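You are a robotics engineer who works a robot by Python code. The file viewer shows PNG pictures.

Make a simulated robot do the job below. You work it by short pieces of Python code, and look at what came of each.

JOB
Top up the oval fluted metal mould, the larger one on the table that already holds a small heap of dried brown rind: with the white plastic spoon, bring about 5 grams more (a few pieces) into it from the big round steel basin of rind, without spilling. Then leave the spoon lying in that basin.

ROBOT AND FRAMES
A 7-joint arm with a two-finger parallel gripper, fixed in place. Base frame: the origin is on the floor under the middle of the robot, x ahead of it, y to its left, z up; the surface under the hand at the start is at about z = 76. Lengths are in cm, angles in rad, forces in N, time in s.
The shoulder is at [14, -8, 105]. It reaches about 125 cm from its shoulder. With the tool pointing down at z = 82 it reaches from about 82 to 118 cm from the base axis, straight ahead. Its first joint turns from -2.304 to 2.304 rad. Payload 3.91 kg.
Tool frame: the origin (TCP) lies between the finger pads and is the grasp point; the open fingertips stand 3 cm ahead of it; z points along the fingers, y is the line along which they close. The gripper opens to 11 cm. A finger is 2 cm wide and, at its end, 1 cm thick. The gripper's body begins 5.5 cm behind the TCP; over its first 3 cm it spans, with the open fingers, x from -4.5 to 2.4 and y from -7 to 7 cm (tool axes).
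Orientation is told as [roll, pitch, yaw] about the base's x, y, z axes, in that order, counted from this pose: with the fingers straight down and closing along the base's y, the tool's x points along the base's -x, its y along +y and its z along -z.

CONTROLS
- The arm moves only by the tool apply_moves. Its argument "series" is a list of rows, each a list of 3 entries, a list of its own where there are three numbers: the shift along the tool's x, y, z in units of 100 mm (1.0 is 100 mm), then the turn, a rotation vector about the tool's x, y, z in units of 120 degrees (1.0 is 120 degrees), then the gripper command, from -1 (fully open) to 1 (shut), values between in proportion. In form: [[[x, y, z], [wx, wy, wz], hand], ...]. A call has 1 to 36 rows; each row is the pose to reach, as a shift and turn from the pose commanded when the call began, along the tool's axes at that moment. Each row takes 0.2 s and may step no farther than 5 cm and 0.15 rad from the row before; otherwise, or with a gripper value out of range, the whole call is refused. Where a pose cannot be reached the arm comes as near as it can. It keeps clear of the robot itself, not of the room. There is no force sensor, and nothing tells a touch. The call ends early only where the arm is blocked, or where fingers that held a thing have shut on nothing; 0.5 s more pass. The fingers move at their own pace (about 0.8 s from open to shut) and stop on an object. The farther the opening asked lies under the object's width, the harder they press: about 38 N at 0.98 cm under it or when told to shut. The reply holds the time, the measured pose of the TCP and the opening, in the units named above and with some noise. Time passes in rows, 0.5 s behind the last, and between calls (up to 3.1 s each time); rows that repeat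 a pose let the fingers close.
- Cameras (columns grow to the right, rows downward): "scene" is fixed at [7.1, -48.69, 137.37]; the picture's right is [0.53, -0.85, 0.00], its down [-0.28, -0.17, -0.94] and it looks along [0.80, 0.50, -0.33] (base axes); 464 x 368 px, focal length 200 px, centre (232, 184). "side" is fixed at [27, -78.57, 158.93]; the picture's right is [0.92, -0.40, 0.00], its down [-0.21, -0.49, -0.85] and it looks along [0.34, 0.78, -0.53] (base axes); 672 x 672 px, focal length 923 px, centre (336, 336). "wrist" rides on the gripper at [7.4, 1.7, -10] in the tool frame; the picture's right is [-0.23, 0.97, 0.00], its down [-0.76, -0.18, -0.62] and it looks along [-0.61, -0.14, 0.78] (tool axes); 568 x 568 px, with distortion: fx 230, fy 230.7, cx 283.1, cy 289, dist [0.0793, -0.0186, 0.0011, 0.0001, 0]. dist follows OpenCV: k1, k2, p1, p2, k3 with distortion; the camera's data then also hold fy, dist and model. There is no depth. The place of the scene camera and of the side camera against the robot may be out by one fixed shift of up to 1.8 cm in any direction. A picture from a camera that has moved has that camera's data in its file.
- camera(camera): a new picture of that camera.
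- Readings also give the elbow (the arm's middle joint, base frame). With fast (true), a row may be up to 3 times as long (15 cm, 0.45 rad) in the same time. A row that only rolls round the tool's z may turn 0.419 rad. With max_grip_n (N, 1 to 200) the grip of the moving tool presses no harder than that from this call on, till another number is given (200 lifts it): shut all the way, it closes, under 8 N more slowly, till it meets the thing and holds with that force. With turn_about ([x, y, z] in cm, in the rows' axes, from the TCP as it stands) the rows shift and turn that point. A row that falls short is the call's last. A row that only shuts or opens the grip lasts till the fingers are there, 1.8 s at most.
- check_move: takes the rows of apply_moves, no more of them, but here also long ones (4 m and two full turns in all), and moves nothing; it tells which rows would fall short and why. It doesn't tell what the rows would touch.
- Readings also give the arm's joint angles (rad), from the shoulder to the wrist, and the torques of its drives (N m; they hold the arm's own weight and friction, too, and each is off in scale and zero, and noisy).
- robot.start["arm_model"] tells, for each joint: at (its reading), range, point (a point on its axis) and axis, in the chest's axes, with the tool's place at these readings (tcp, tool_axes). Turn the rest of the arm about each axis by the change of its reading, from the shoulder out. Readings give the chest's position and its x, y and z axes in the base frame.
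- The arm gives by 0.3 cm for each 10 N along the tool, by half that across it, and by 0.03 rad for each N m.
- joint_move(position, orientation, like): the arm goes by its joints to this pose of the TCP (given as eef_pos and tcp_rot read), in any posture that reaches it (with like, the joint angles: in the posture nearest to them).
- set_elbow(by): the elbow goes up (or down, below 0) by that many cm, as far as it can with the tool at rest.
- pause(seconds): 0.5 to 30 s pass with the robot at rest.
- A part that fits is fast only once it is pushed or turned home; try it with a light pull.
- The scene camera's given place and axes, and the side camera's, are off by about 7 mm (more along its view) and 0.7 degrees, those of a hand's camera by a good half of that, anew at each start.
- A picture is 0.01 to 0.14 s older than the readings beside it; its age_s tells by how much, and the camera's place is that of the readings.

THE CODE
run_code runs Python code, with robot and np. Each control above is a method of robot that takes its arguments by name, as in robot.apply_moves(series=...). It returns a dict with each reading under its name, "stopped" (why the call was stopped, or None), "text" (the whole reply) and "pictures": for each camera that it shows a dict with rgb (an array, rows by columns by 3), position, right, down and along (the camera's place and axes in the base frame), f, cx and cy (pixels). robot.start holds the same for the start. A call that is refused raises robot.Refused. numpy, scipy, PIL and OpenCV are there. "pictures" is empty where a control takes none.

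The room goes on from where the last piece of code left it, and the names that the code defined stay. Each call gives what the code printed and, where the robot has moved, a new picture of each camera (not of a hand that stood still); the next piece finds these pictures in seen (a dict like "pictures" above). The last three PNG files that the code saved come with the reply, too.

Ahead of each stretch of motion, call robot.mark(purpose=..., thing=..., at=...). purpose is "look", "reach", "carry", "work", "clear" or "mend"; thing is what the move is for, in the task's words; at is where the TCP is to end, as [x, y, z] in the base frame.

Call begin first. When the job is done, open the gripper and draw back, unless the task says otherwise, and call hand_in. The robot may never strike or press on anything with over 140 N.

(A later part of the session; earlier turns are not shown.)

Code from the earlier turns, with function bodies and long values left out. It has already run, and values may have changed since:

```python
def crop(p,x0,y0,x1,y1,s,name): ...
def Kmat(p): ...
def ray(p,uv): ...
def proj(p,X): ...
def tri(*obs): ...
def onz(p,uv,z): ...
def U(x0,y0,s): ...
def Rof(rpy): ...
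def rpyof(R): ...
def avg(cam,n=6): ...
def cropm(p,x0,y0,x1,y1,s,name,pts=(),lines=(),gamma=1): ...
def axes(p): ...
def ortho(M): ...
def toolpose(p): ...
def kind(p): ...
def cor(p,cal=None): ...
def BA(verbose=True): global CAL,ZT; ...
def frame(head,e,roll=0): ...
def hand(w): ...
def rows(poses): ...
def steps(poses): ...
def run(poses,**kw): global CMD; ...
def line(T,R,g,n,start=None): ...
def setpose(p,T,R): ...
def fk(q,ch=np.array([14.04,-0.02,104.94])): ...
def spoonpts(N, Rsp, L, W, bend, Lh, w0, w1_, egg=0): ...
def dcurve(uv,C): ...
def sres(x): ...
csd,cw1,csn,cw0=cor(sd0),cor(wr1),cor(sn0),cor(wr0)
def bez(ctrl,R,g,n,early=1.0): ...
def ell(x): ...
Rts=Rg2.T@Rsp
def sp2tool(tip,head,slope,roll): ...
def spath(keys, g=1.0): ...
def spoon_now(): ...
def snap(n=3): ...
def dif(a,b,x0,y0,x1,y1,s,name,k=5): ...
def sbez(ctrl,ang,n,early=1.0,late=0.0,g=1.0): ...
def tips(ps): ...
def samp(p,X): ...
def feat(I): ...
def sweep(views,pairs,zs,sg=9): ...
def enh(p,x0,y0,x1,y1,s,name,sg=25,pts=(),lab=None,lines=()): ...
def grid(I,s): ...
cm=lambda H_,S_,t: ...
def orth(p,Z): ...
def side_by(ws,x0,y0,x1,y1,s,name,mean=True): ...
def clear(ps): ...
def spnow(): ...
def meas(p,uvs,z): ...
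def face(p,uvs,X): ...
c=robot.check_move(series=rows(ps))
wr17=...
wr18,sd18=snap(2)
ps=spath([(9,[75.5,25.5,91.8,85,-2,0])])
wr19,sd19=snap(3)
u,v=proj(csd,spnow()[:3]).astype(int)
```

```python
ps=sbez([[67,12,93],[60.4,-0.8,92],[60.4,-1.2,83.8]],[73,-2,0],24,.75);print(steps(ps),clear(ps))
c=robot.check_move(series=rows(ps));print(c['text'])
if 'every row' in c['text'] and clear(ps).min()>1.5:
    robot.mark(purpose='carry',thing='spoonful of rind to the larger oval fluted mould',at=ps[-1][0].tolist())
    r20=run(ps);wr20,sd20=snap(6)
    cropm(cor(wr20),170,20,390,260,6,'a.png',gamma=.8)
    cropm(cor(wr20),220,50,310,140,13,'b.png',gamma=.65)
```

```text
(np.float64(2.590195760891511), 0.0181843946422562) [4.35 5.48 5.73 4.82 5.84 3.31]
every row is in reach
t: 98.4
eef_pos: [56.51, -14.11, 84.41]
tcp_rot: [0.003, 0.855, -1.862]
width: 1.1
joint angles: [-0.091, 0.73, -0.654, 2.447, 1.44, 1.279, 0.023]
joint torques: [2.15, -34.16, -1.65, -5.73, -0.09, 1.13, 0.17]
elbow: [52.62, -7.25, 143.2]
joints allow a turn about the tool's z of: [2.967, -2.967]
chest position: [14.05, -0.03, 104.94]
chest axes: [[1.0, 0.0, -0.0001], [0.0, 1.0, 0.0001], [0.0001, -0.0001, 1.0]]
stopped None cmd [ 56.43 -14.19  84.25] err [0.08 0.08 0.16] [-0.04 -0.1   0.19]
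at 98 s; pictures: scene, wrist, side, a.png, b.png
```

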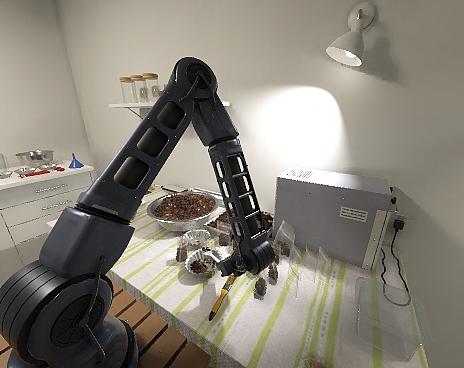

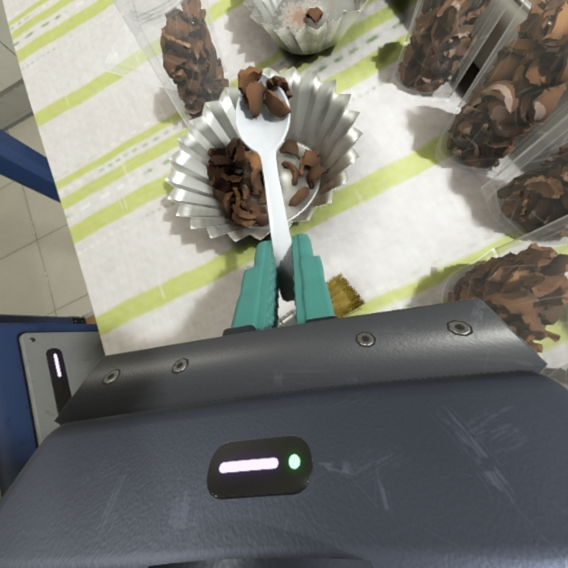

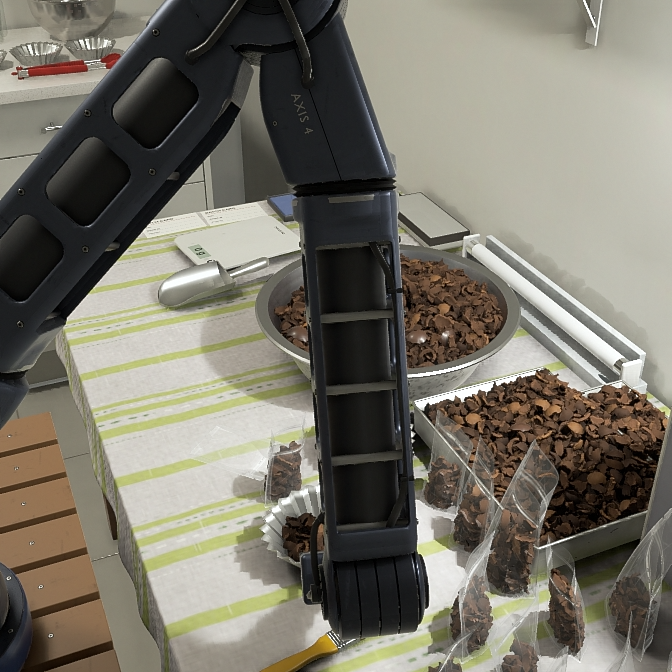

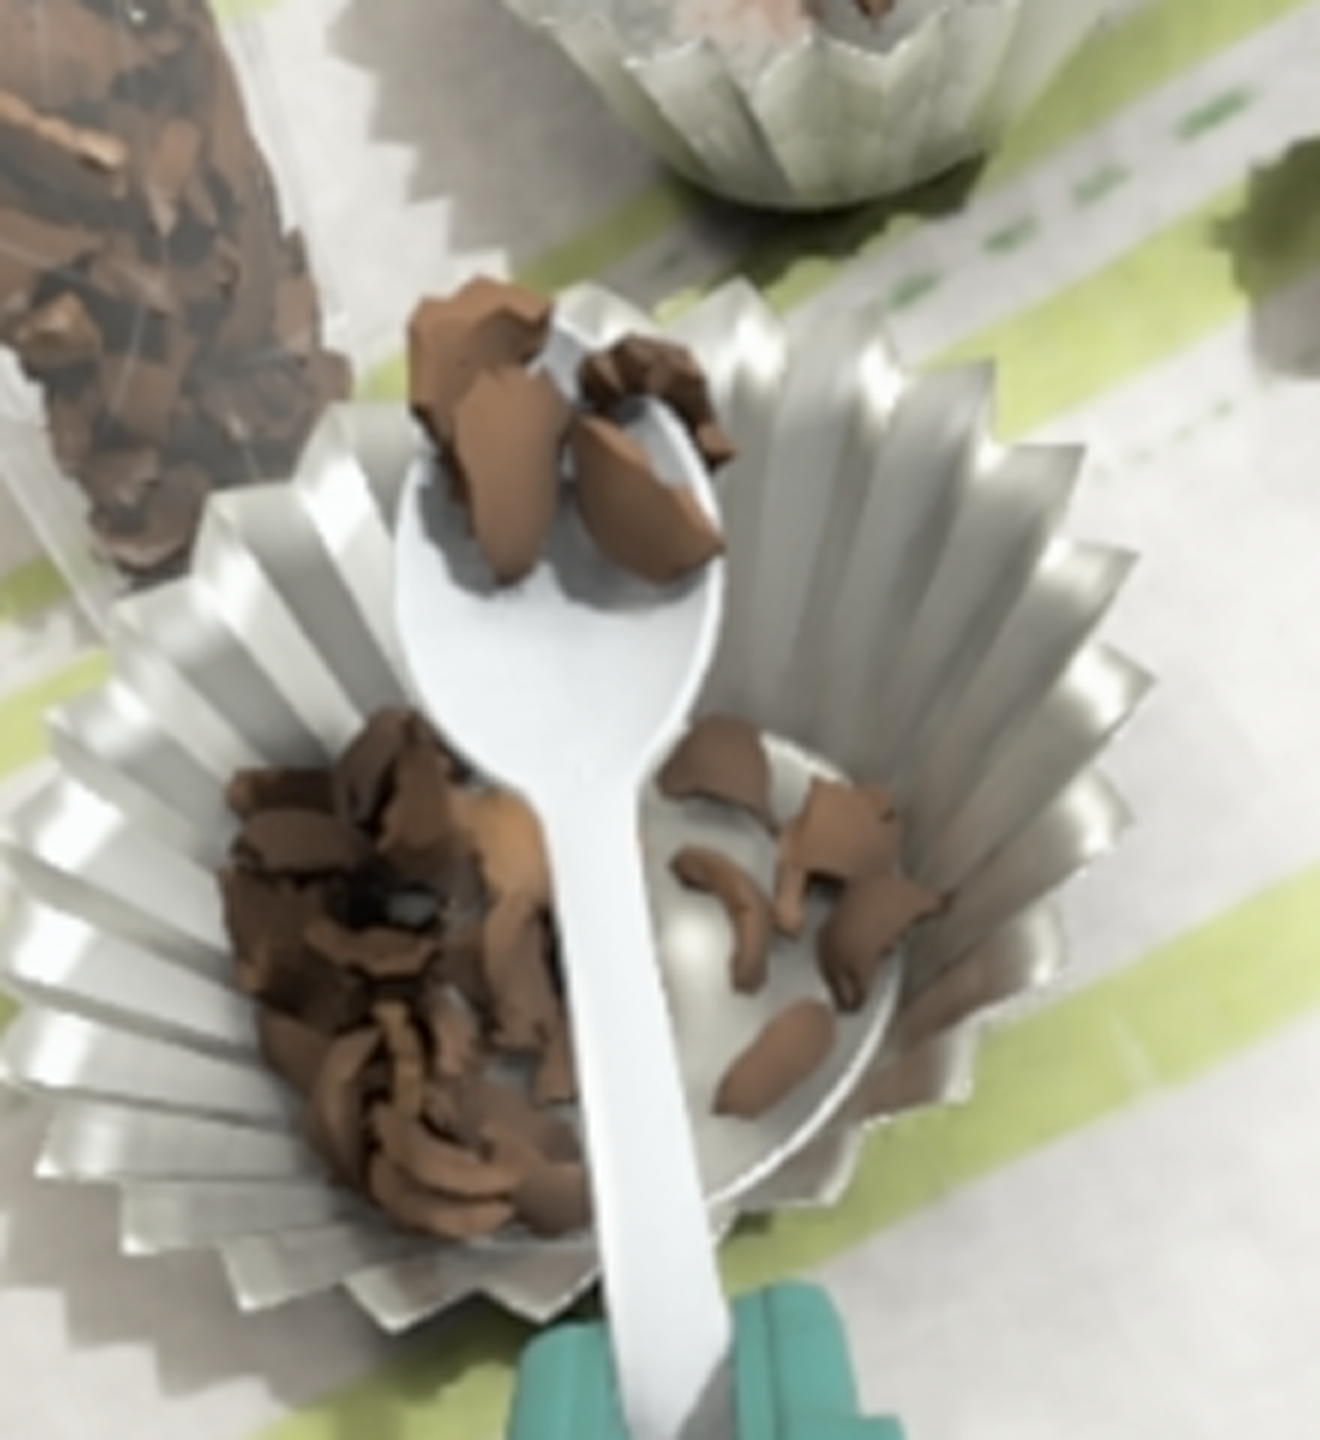

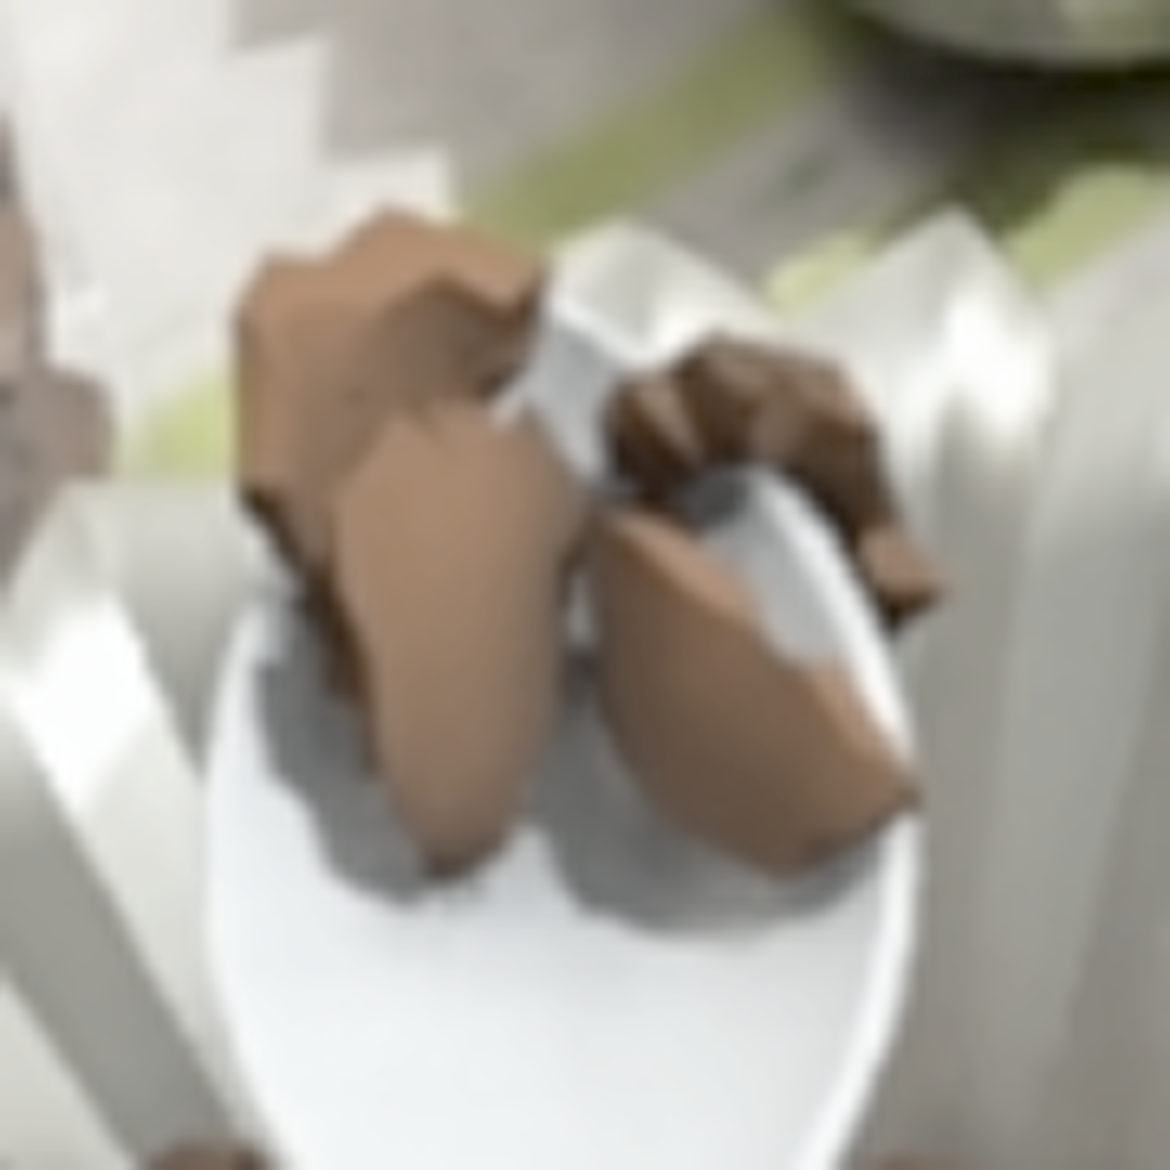

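```python
ps=spath([(5,[60.3,-1.9,81.2,76,14,0]),(5,[60.2,-2.8,79.7,82,38,0]),(9,[60.2,-3.6,79.6,86,72,0])]);print(steps(ps),clear(ps))
c=robot.check_move(series=rows(ps));print(c['text'])
if 'every row' in c['text'] and clear(ps).min()>1.5:
    robot.mark(purpose='work',thing='tip the rind into the larger oval fluted mould',at=ps[-1][0].tolist())
    r21=run(ps);wr21,sd21=snap(2)
    cropm(cor(wr21),130,0,400,240,5,'a.png',gamma=.8)
    cropm(cor(sd21),255,470,405,590,10,'b.png',gamma=.8)
```

```text
(np.float64(1.097150768555992), 0.09334355728046803) [4.1  6.28 7.4  5.01 6.08 9.03]
every row is in reach
t: 102.5
eef_pos: [60.05, -6.94, 92.81]
tcp_rot: [0.001, -0.434, -1.645]
width: 1.1
joint angles: [-1.269, 0.878, -1.339, 2.358, 0.682, 0.691, 1.103]
joint torques: [2.14, -31.12, -8.44, -9.03, -0.39, -0.08, 0.19]
elbow: [30.57, 30.88, 138.56]
joints allow a turn about the tool's z of: [2.443, -5.411]
chest position: [14.04, -0.02, 104.94]
chest axes: [[1.0, 0.0, 0.0], [0.0, 1.0, 0.0], [0.0, 0.0, 1.0]]
stopped None cmd [59.97 -6.91 92.78] err [ 0.08 -0.03  0.03] [ 0.13 -0.06 -0.23]
at 103 s; pictures: scene, wrist, side, a.png, b.png
```

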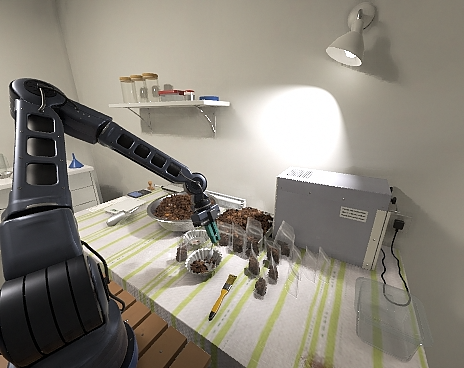

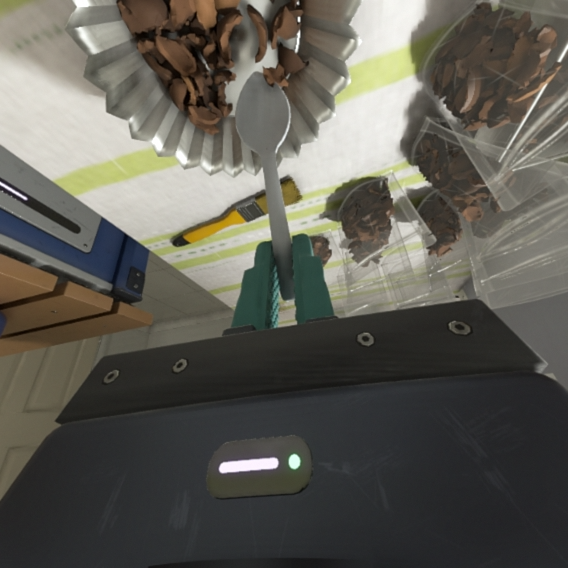

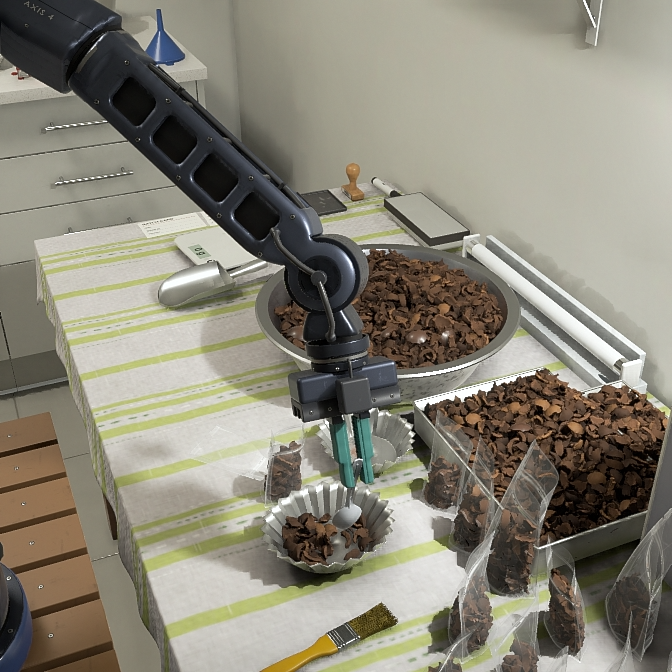

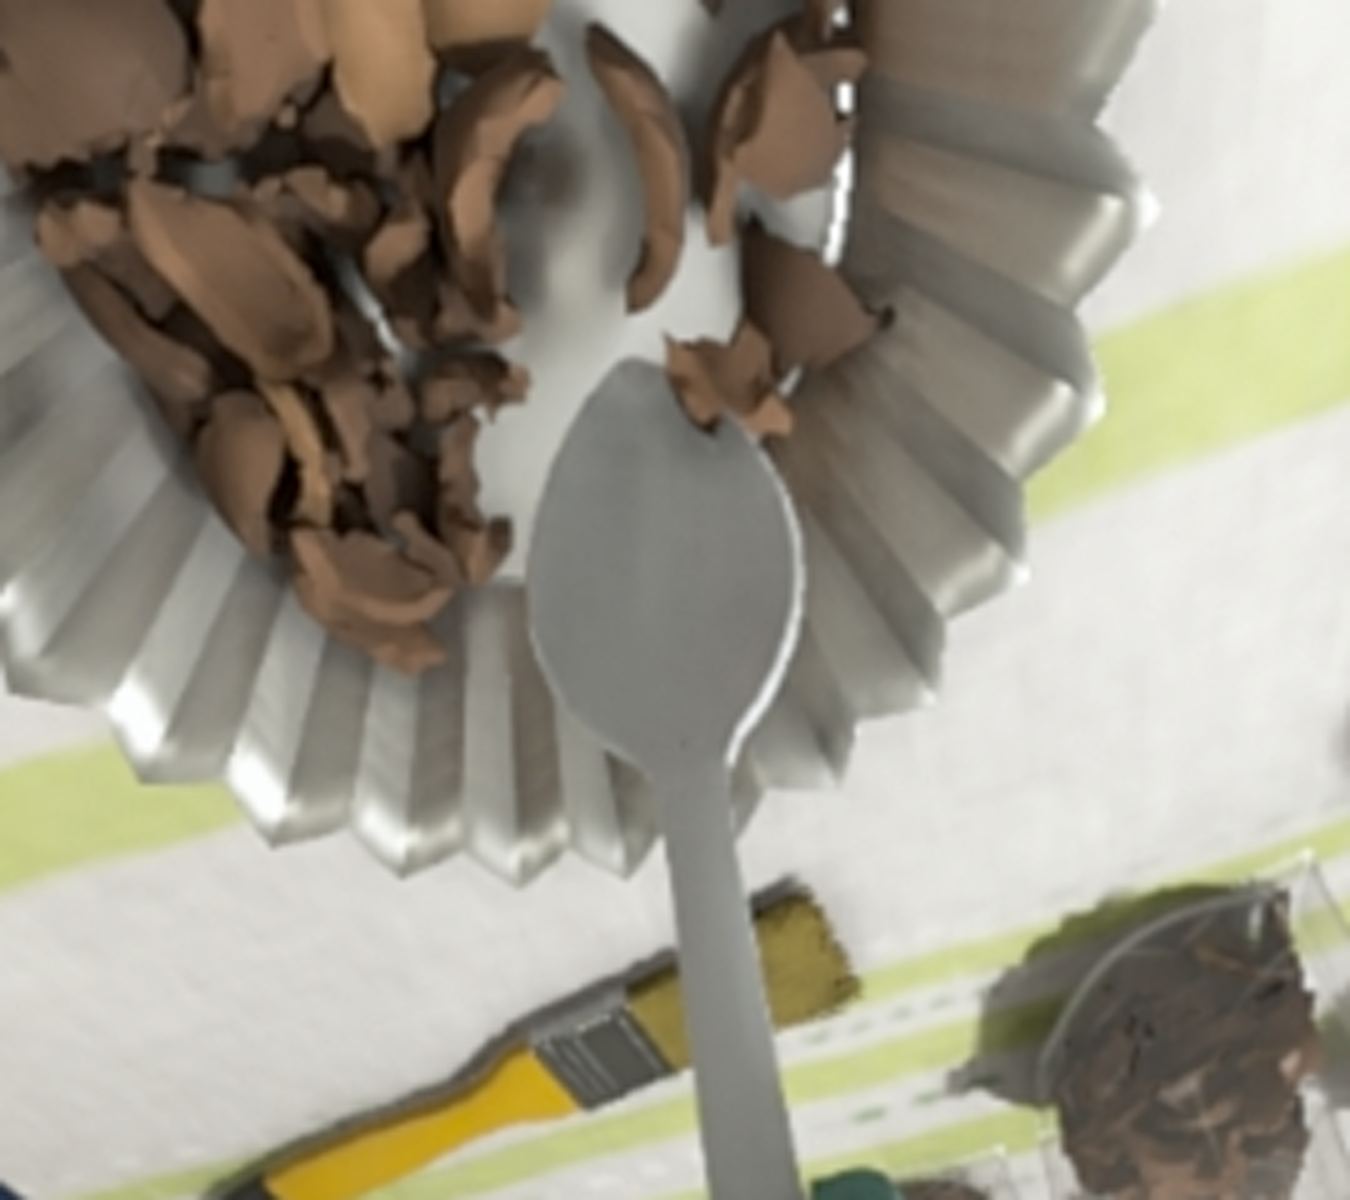

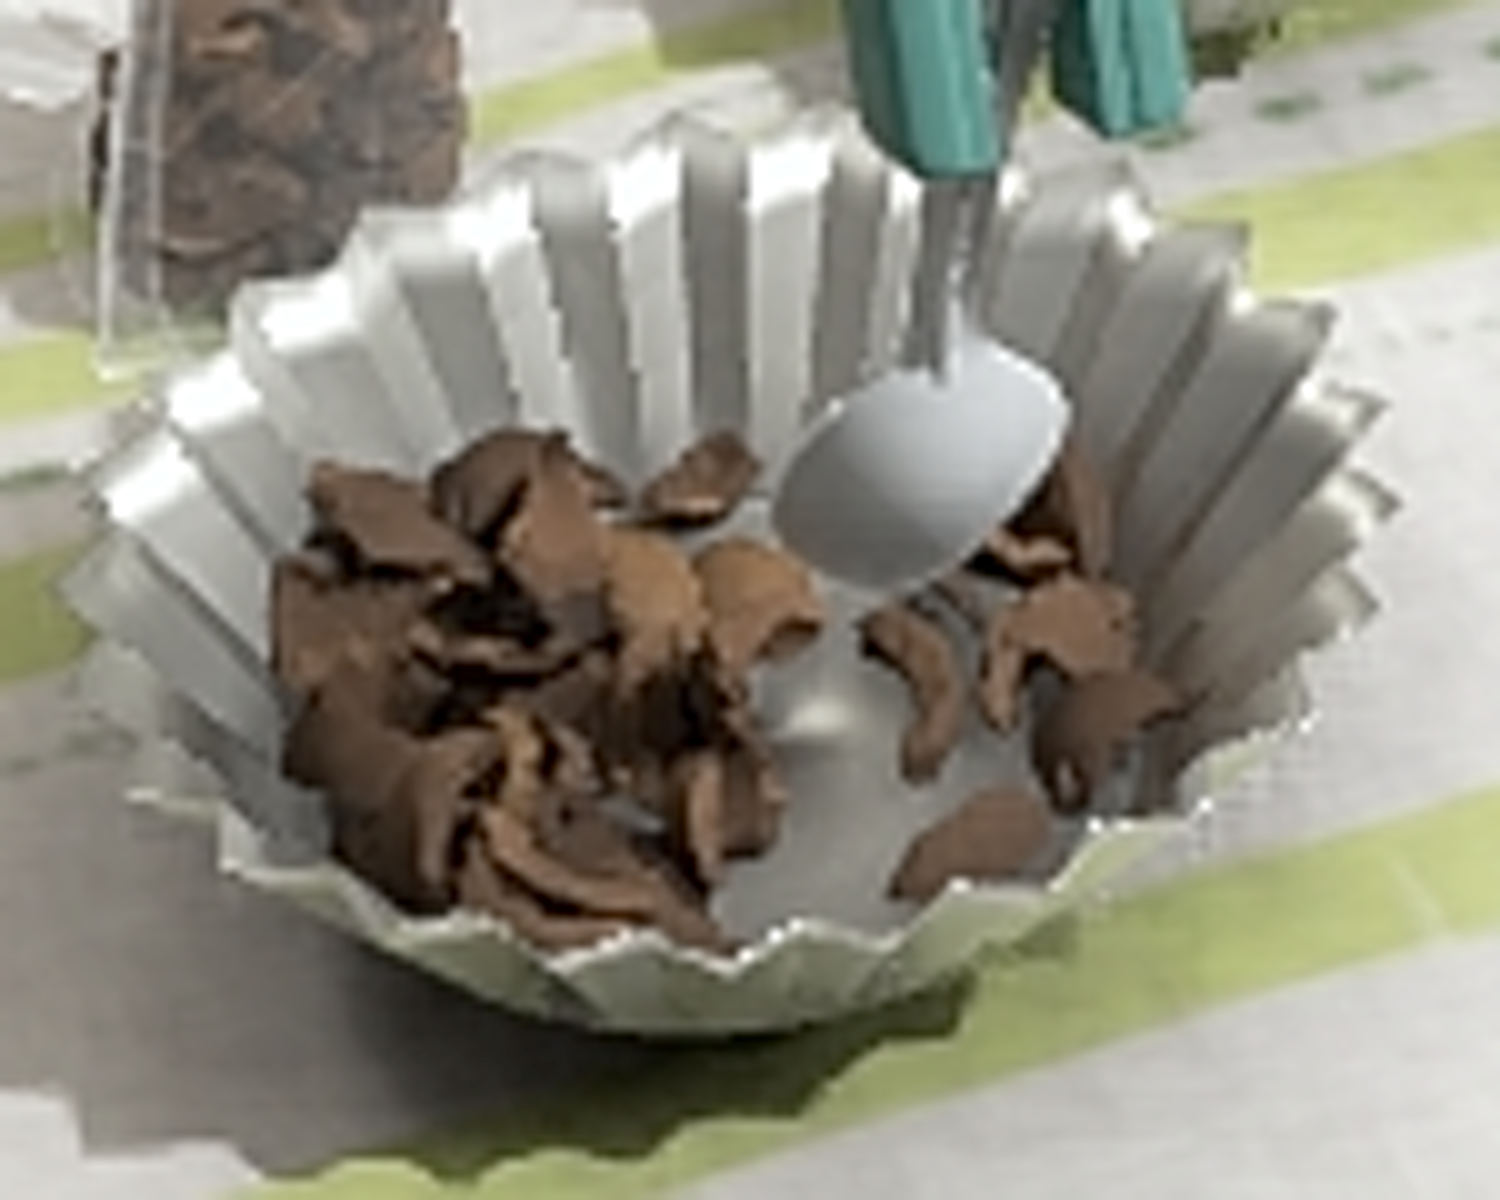

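```python
wr22,sd22=snap(3)
cropm(cor(wr22),130,0,400,240,4,'a.png',gamma=.8)
cropm(cor(sd22),255,470,405,590,8,'b.png',gamma=.8)
cropm(cor(sd22),130,380,530,672,3.5,'c.png')
```

```text
at 103 s; pictures: a.png, b.png, c.png
```

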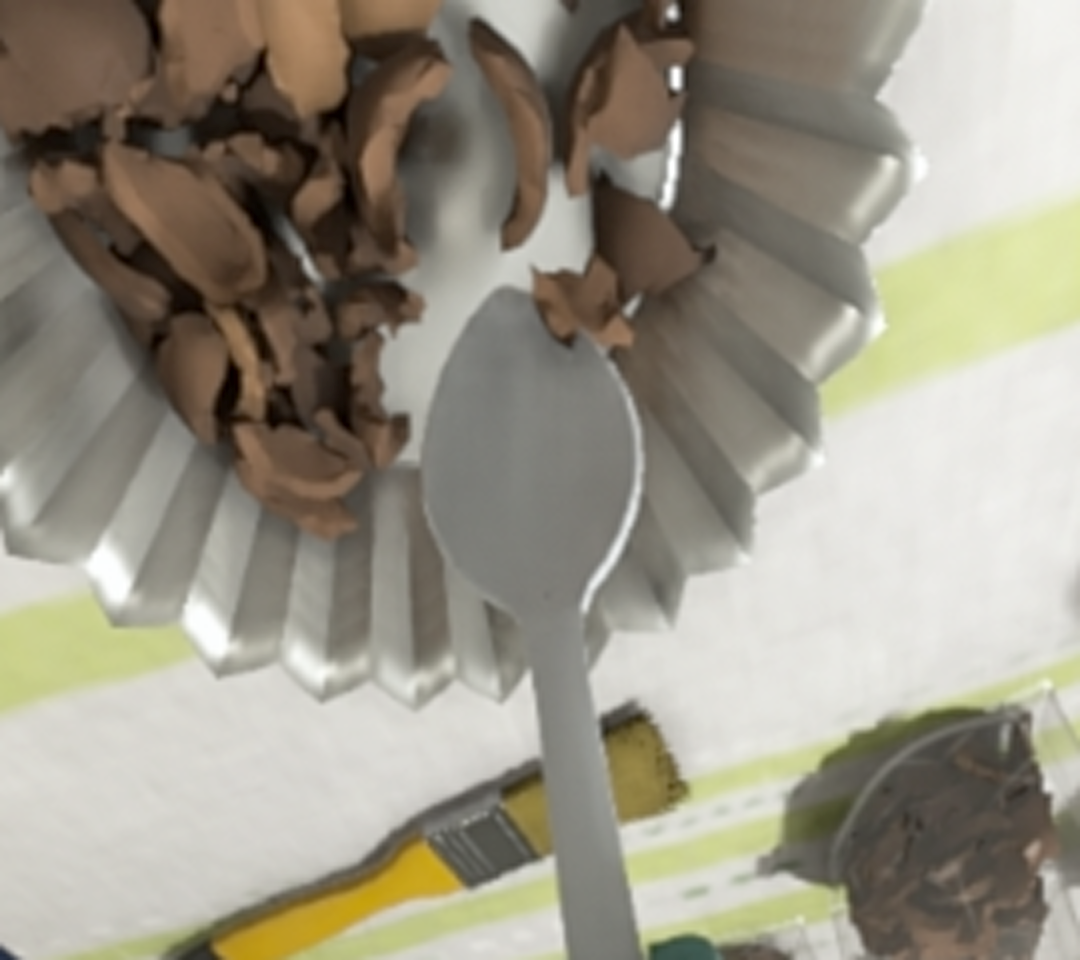

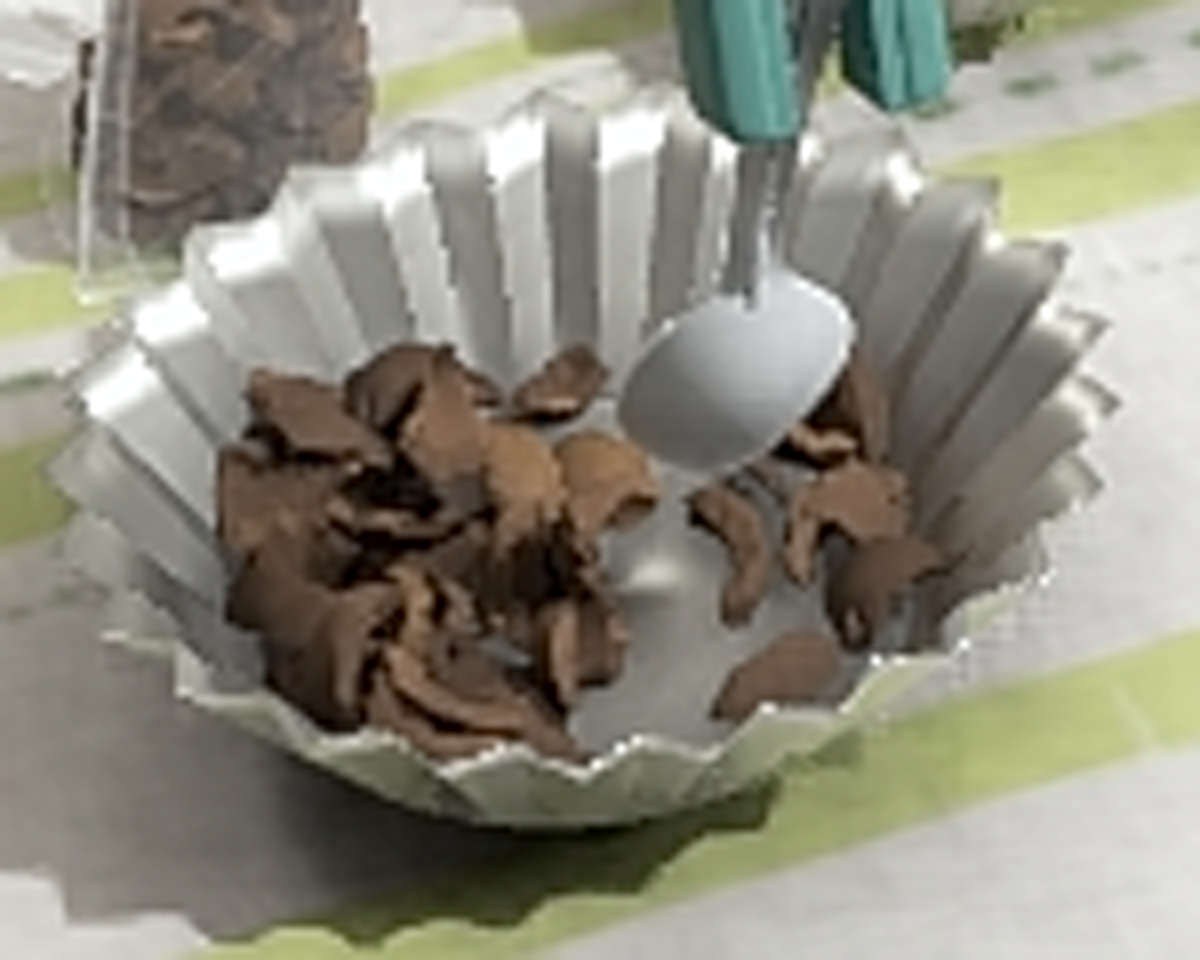

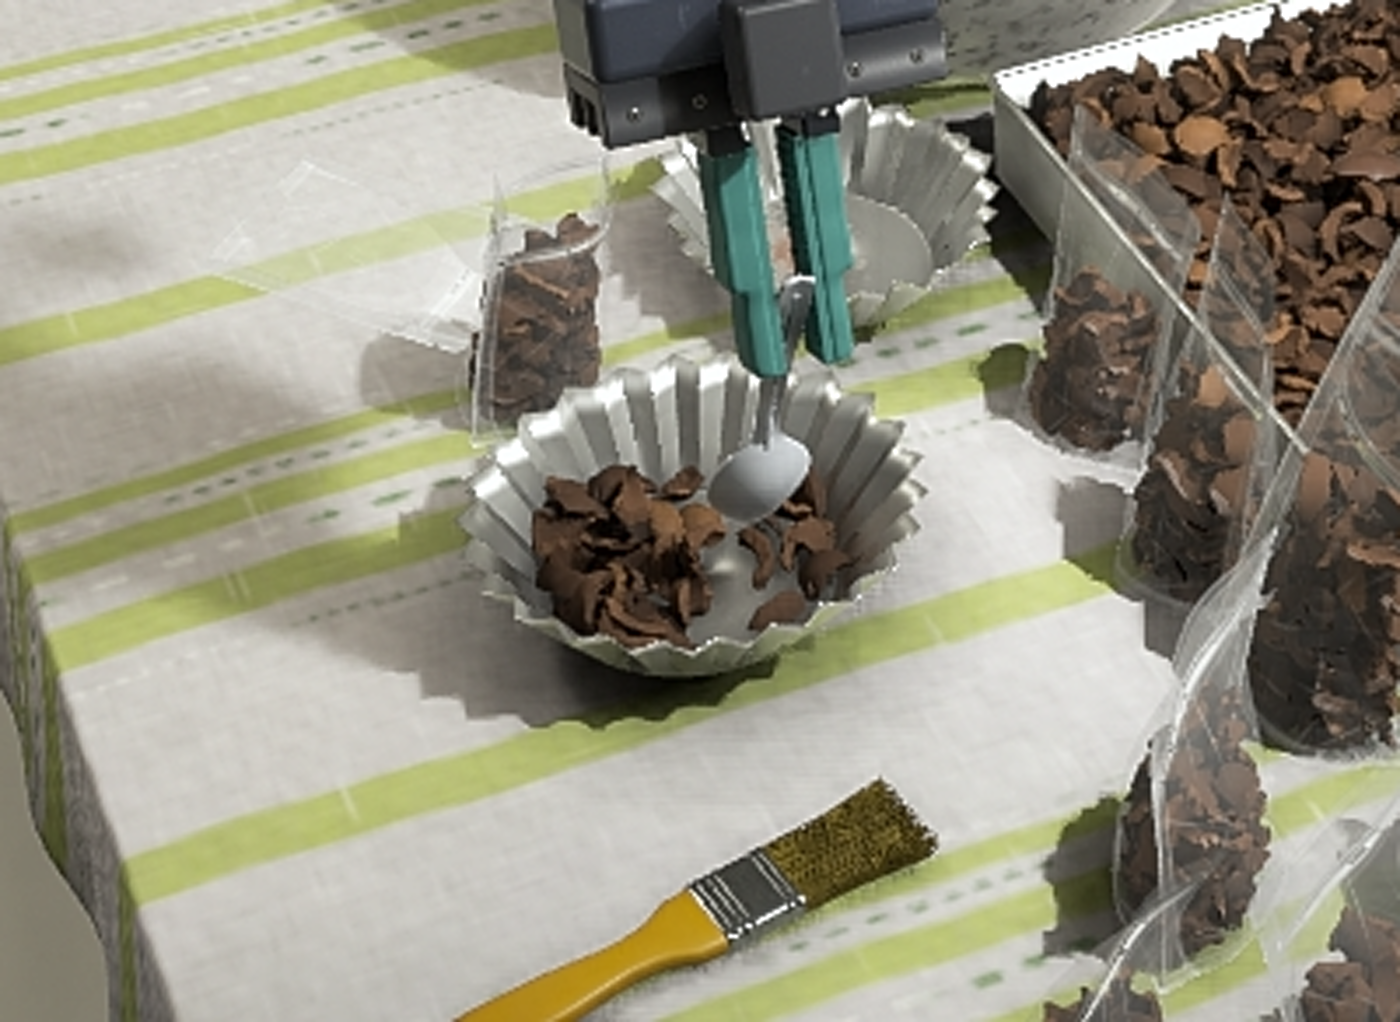

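```python
ps=sbez([[60.0,-3.6,84],[59.5,-3.5,92],[60,-3,98],[74,18,95],[81,38.3,93],[81,38.3,89.5]],[90,6,0],34,.42);print(steps(ps),clear(ps))
print(np.c_[tips(ps),[np.degrees(np.arcsin(-(r@Rts)[2,0])) for t,r,g in ps],[(t+r@np.array([-1,0,2.8]))[2] for t,r,g in ps]][::2])
c=robot.check_move(series=rows(ps));print(c['text'])
if 'every row' in c['text'] and clear(ps).min()>1.5 and steps(ps)[1]<.15:
    robot.mark(purpose='carry',thing='white plastic spoon to the big round steel basin',at=ps[-1][0].tolist())
    r23=run(ps);wr23,sd23=snap(4)
    enh(cor(wr23),110,20,410,300,4,'a.png',14)
    cropm(cor(sd23),255,470,405,590,10,'b.png',gamma=.8)
```

```text
(np.float64(4.015040368832438), 0.1262898298452577) [ 8.51  8.03  5.97 11.62 14.3   6.27]
[[60.2  -3.6  79.66 71.2  90.65]
 [60.18 -3.6  80.12 65.07 90.46]
 [60.13 -3.59 81.12 53.97 89.97]
 [60.07 -3.55 82.7  40.02 89.23]
 [60.09 -3.36 84.86 25.87 88.63]
 [60.36 -2.76 87.4  14.23 88.73]
 [61.18 -1.27 89.99  7.3  89.83]
 [62.84  1.63 92.2   6.   91.77]
 [65.46  6.26 93.69  6.   93.25]
 [68.86 12.46 94.3   6.   93.87]
 [72.53 19.52 94.13  6.   93.69]
 [75.86 26.33 93.41  6.   92.97]
 [78.39 31.89 92.43  6.   92.  ]
 [79.96 35.6  91.43  6.   90.99]
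 [80.71 37.52 90.54  6.   90.11]
 [80.96 38.19 89.89  6.   89.46]
 [81.   38.3  89.54  6.   89.11]]
every row is in reach
t: 109.7
eef_pos: [81.01, 24.88, 91.95]
tcp_rot: [0.002, 0.72, -1.57]
width: 1.1
joint angles: [-0.686, 0.731, -0.538, 1.85, 1.4, 1.049, 0.838]
joint torques: [2.07, -43.98, -2.37, -13.76, 0.43, 0.7, 0.18]
elbow: [45.62, 15.12, 142.61]
joints allow a turn about the tool's z of: [2.094, -3.84]
chest position: [14.05, -0.02, 104.94]
chest axes: [[1.0, 0.0, -0.0001], [0.0, 1.0, 0.0], [0.0001, 0.0, 1.0]]
stopped None cmd [81.   24.91 91.83] err [ 0.01 -0.03  0.12] [ 0.25 -0.09 -0.03]
at 110 s; pictures: scene, wrist, side, a.png, b.png
```

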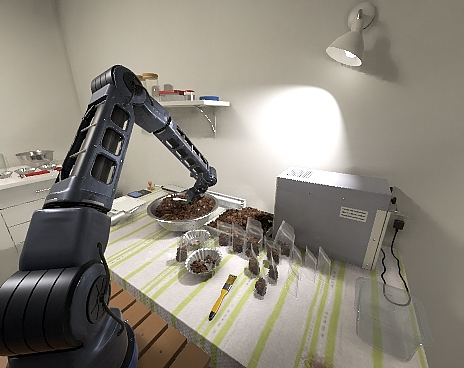

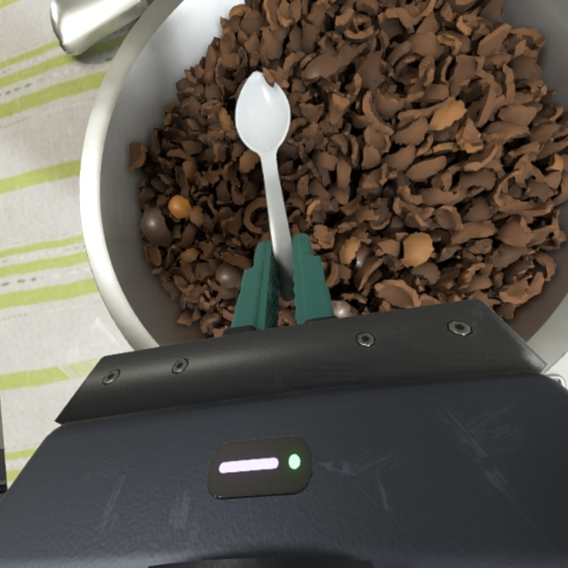

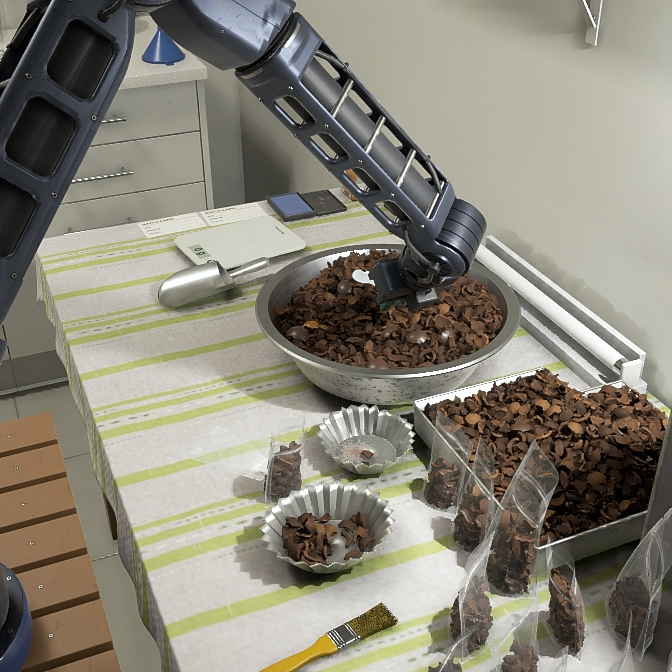

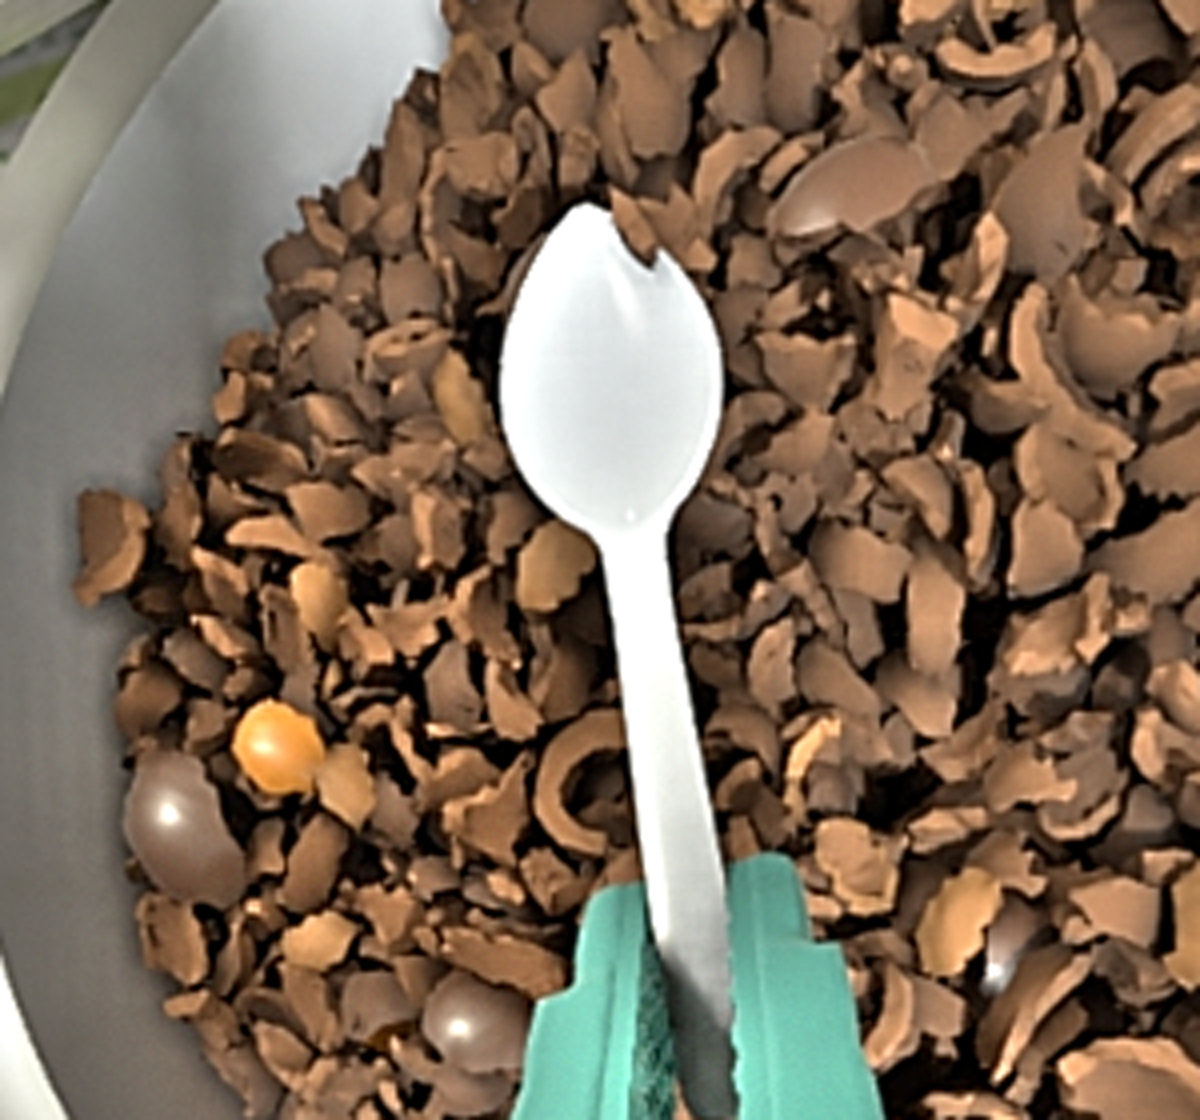

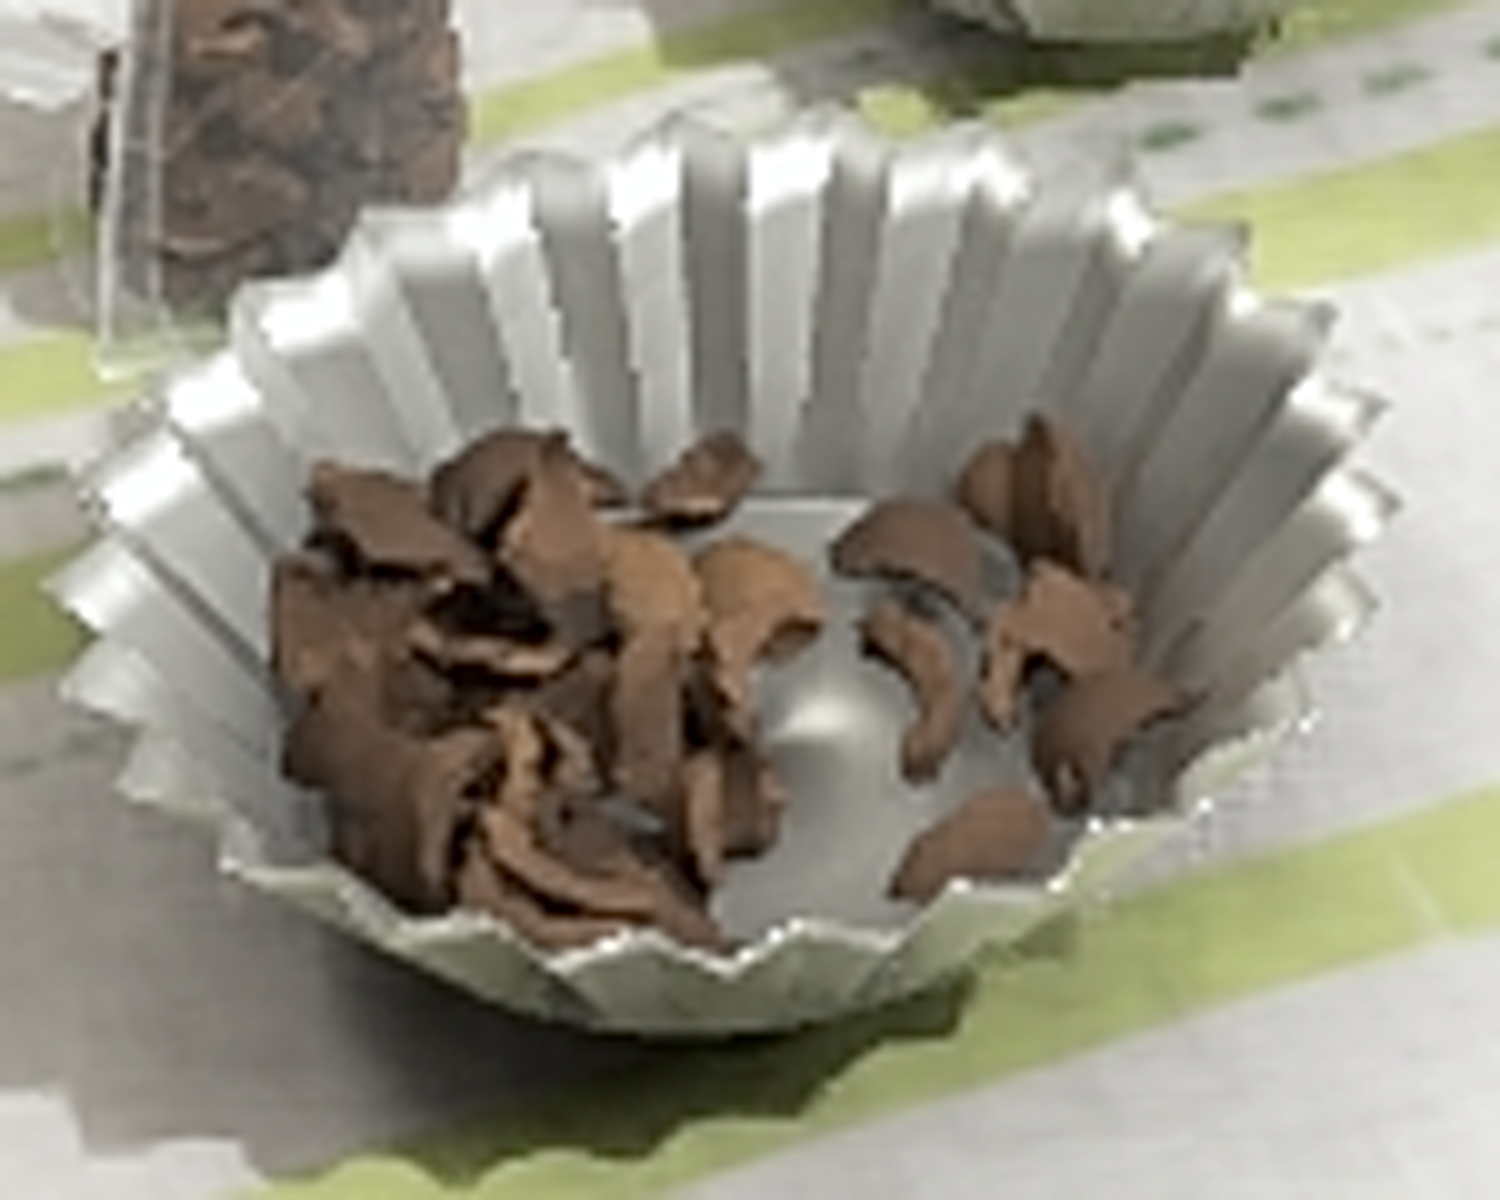

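```python
ps=sbez([[75.0,40,89.5],[74.8,40,85.6]],[90,7,0],10);print(steps(ps),clear(ps))
t,r,g=ps[-1];print([ (t+r@np.array(k)).round(1) for k in [(-2.4,5.5,-5.5),(-2.4,-5.5,-5.5),(-4.5,0,-6.5),(-1,0,2.8)]])
c=robot.check_move(series=rows(ps));print(c['text'])
if 'every row' in c['text'] and clear(ps).min()>1.5:
    robot.mark(purpose='carry',thing='white plastic spoon into the big round steel basin',at=ps[-1][0].tolist())
    r24=run(ps);wr24,sd24=snap(3)
    enh(cor(wr24),110,20,410,320,4,'a.png',14,lines=spoon_now())
    cropm(cor(sd24),250,240,490,400,6,'b.png',gamma=.7)
```

```text
(np.float64(1.3030812974117345), 0.0026966819982298797) [14.5  14.35 18.56 13.84 11.78 28.71]
[array([80.3, 21.3, 90.8]), array([69.3, 21.3, 90.8]), array([74.8, 19. , 90.3]), array([74.8, 27.7, 85.4])]
every row is in reach
t: 112.0
eef_pos: [74.69, 26.69, 88.33]
tcp_rot: [0.003, 0.699, -1.568]
width: 1.1
joint angles: [-0.74, 0.716, -0.504, 1.984, 1.491, 0.96, 0.733]
joint torques: [2.12, -42.22, -1.42, -12.01, 0.29, 0.81, 0.17]
elbow: [43.76, 16.48, 143.19]
joints allow a turn about the tool's z of: [2.269, -3.665]
chest position: [14.05, -0.02, 104.94]
chest axes: [[1.0, 0.0, -0.0001], [0.0, 1.0, 0.0], [0.0001, 0.0, 1.0]]
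stopped None cmd [74.8  26.65 88.17] err [-0.11  0.04  0.16] [ 0.05 -0.13  0.05]
at 112 s; pictures: scene, wrist, side, a.png, b.png
```

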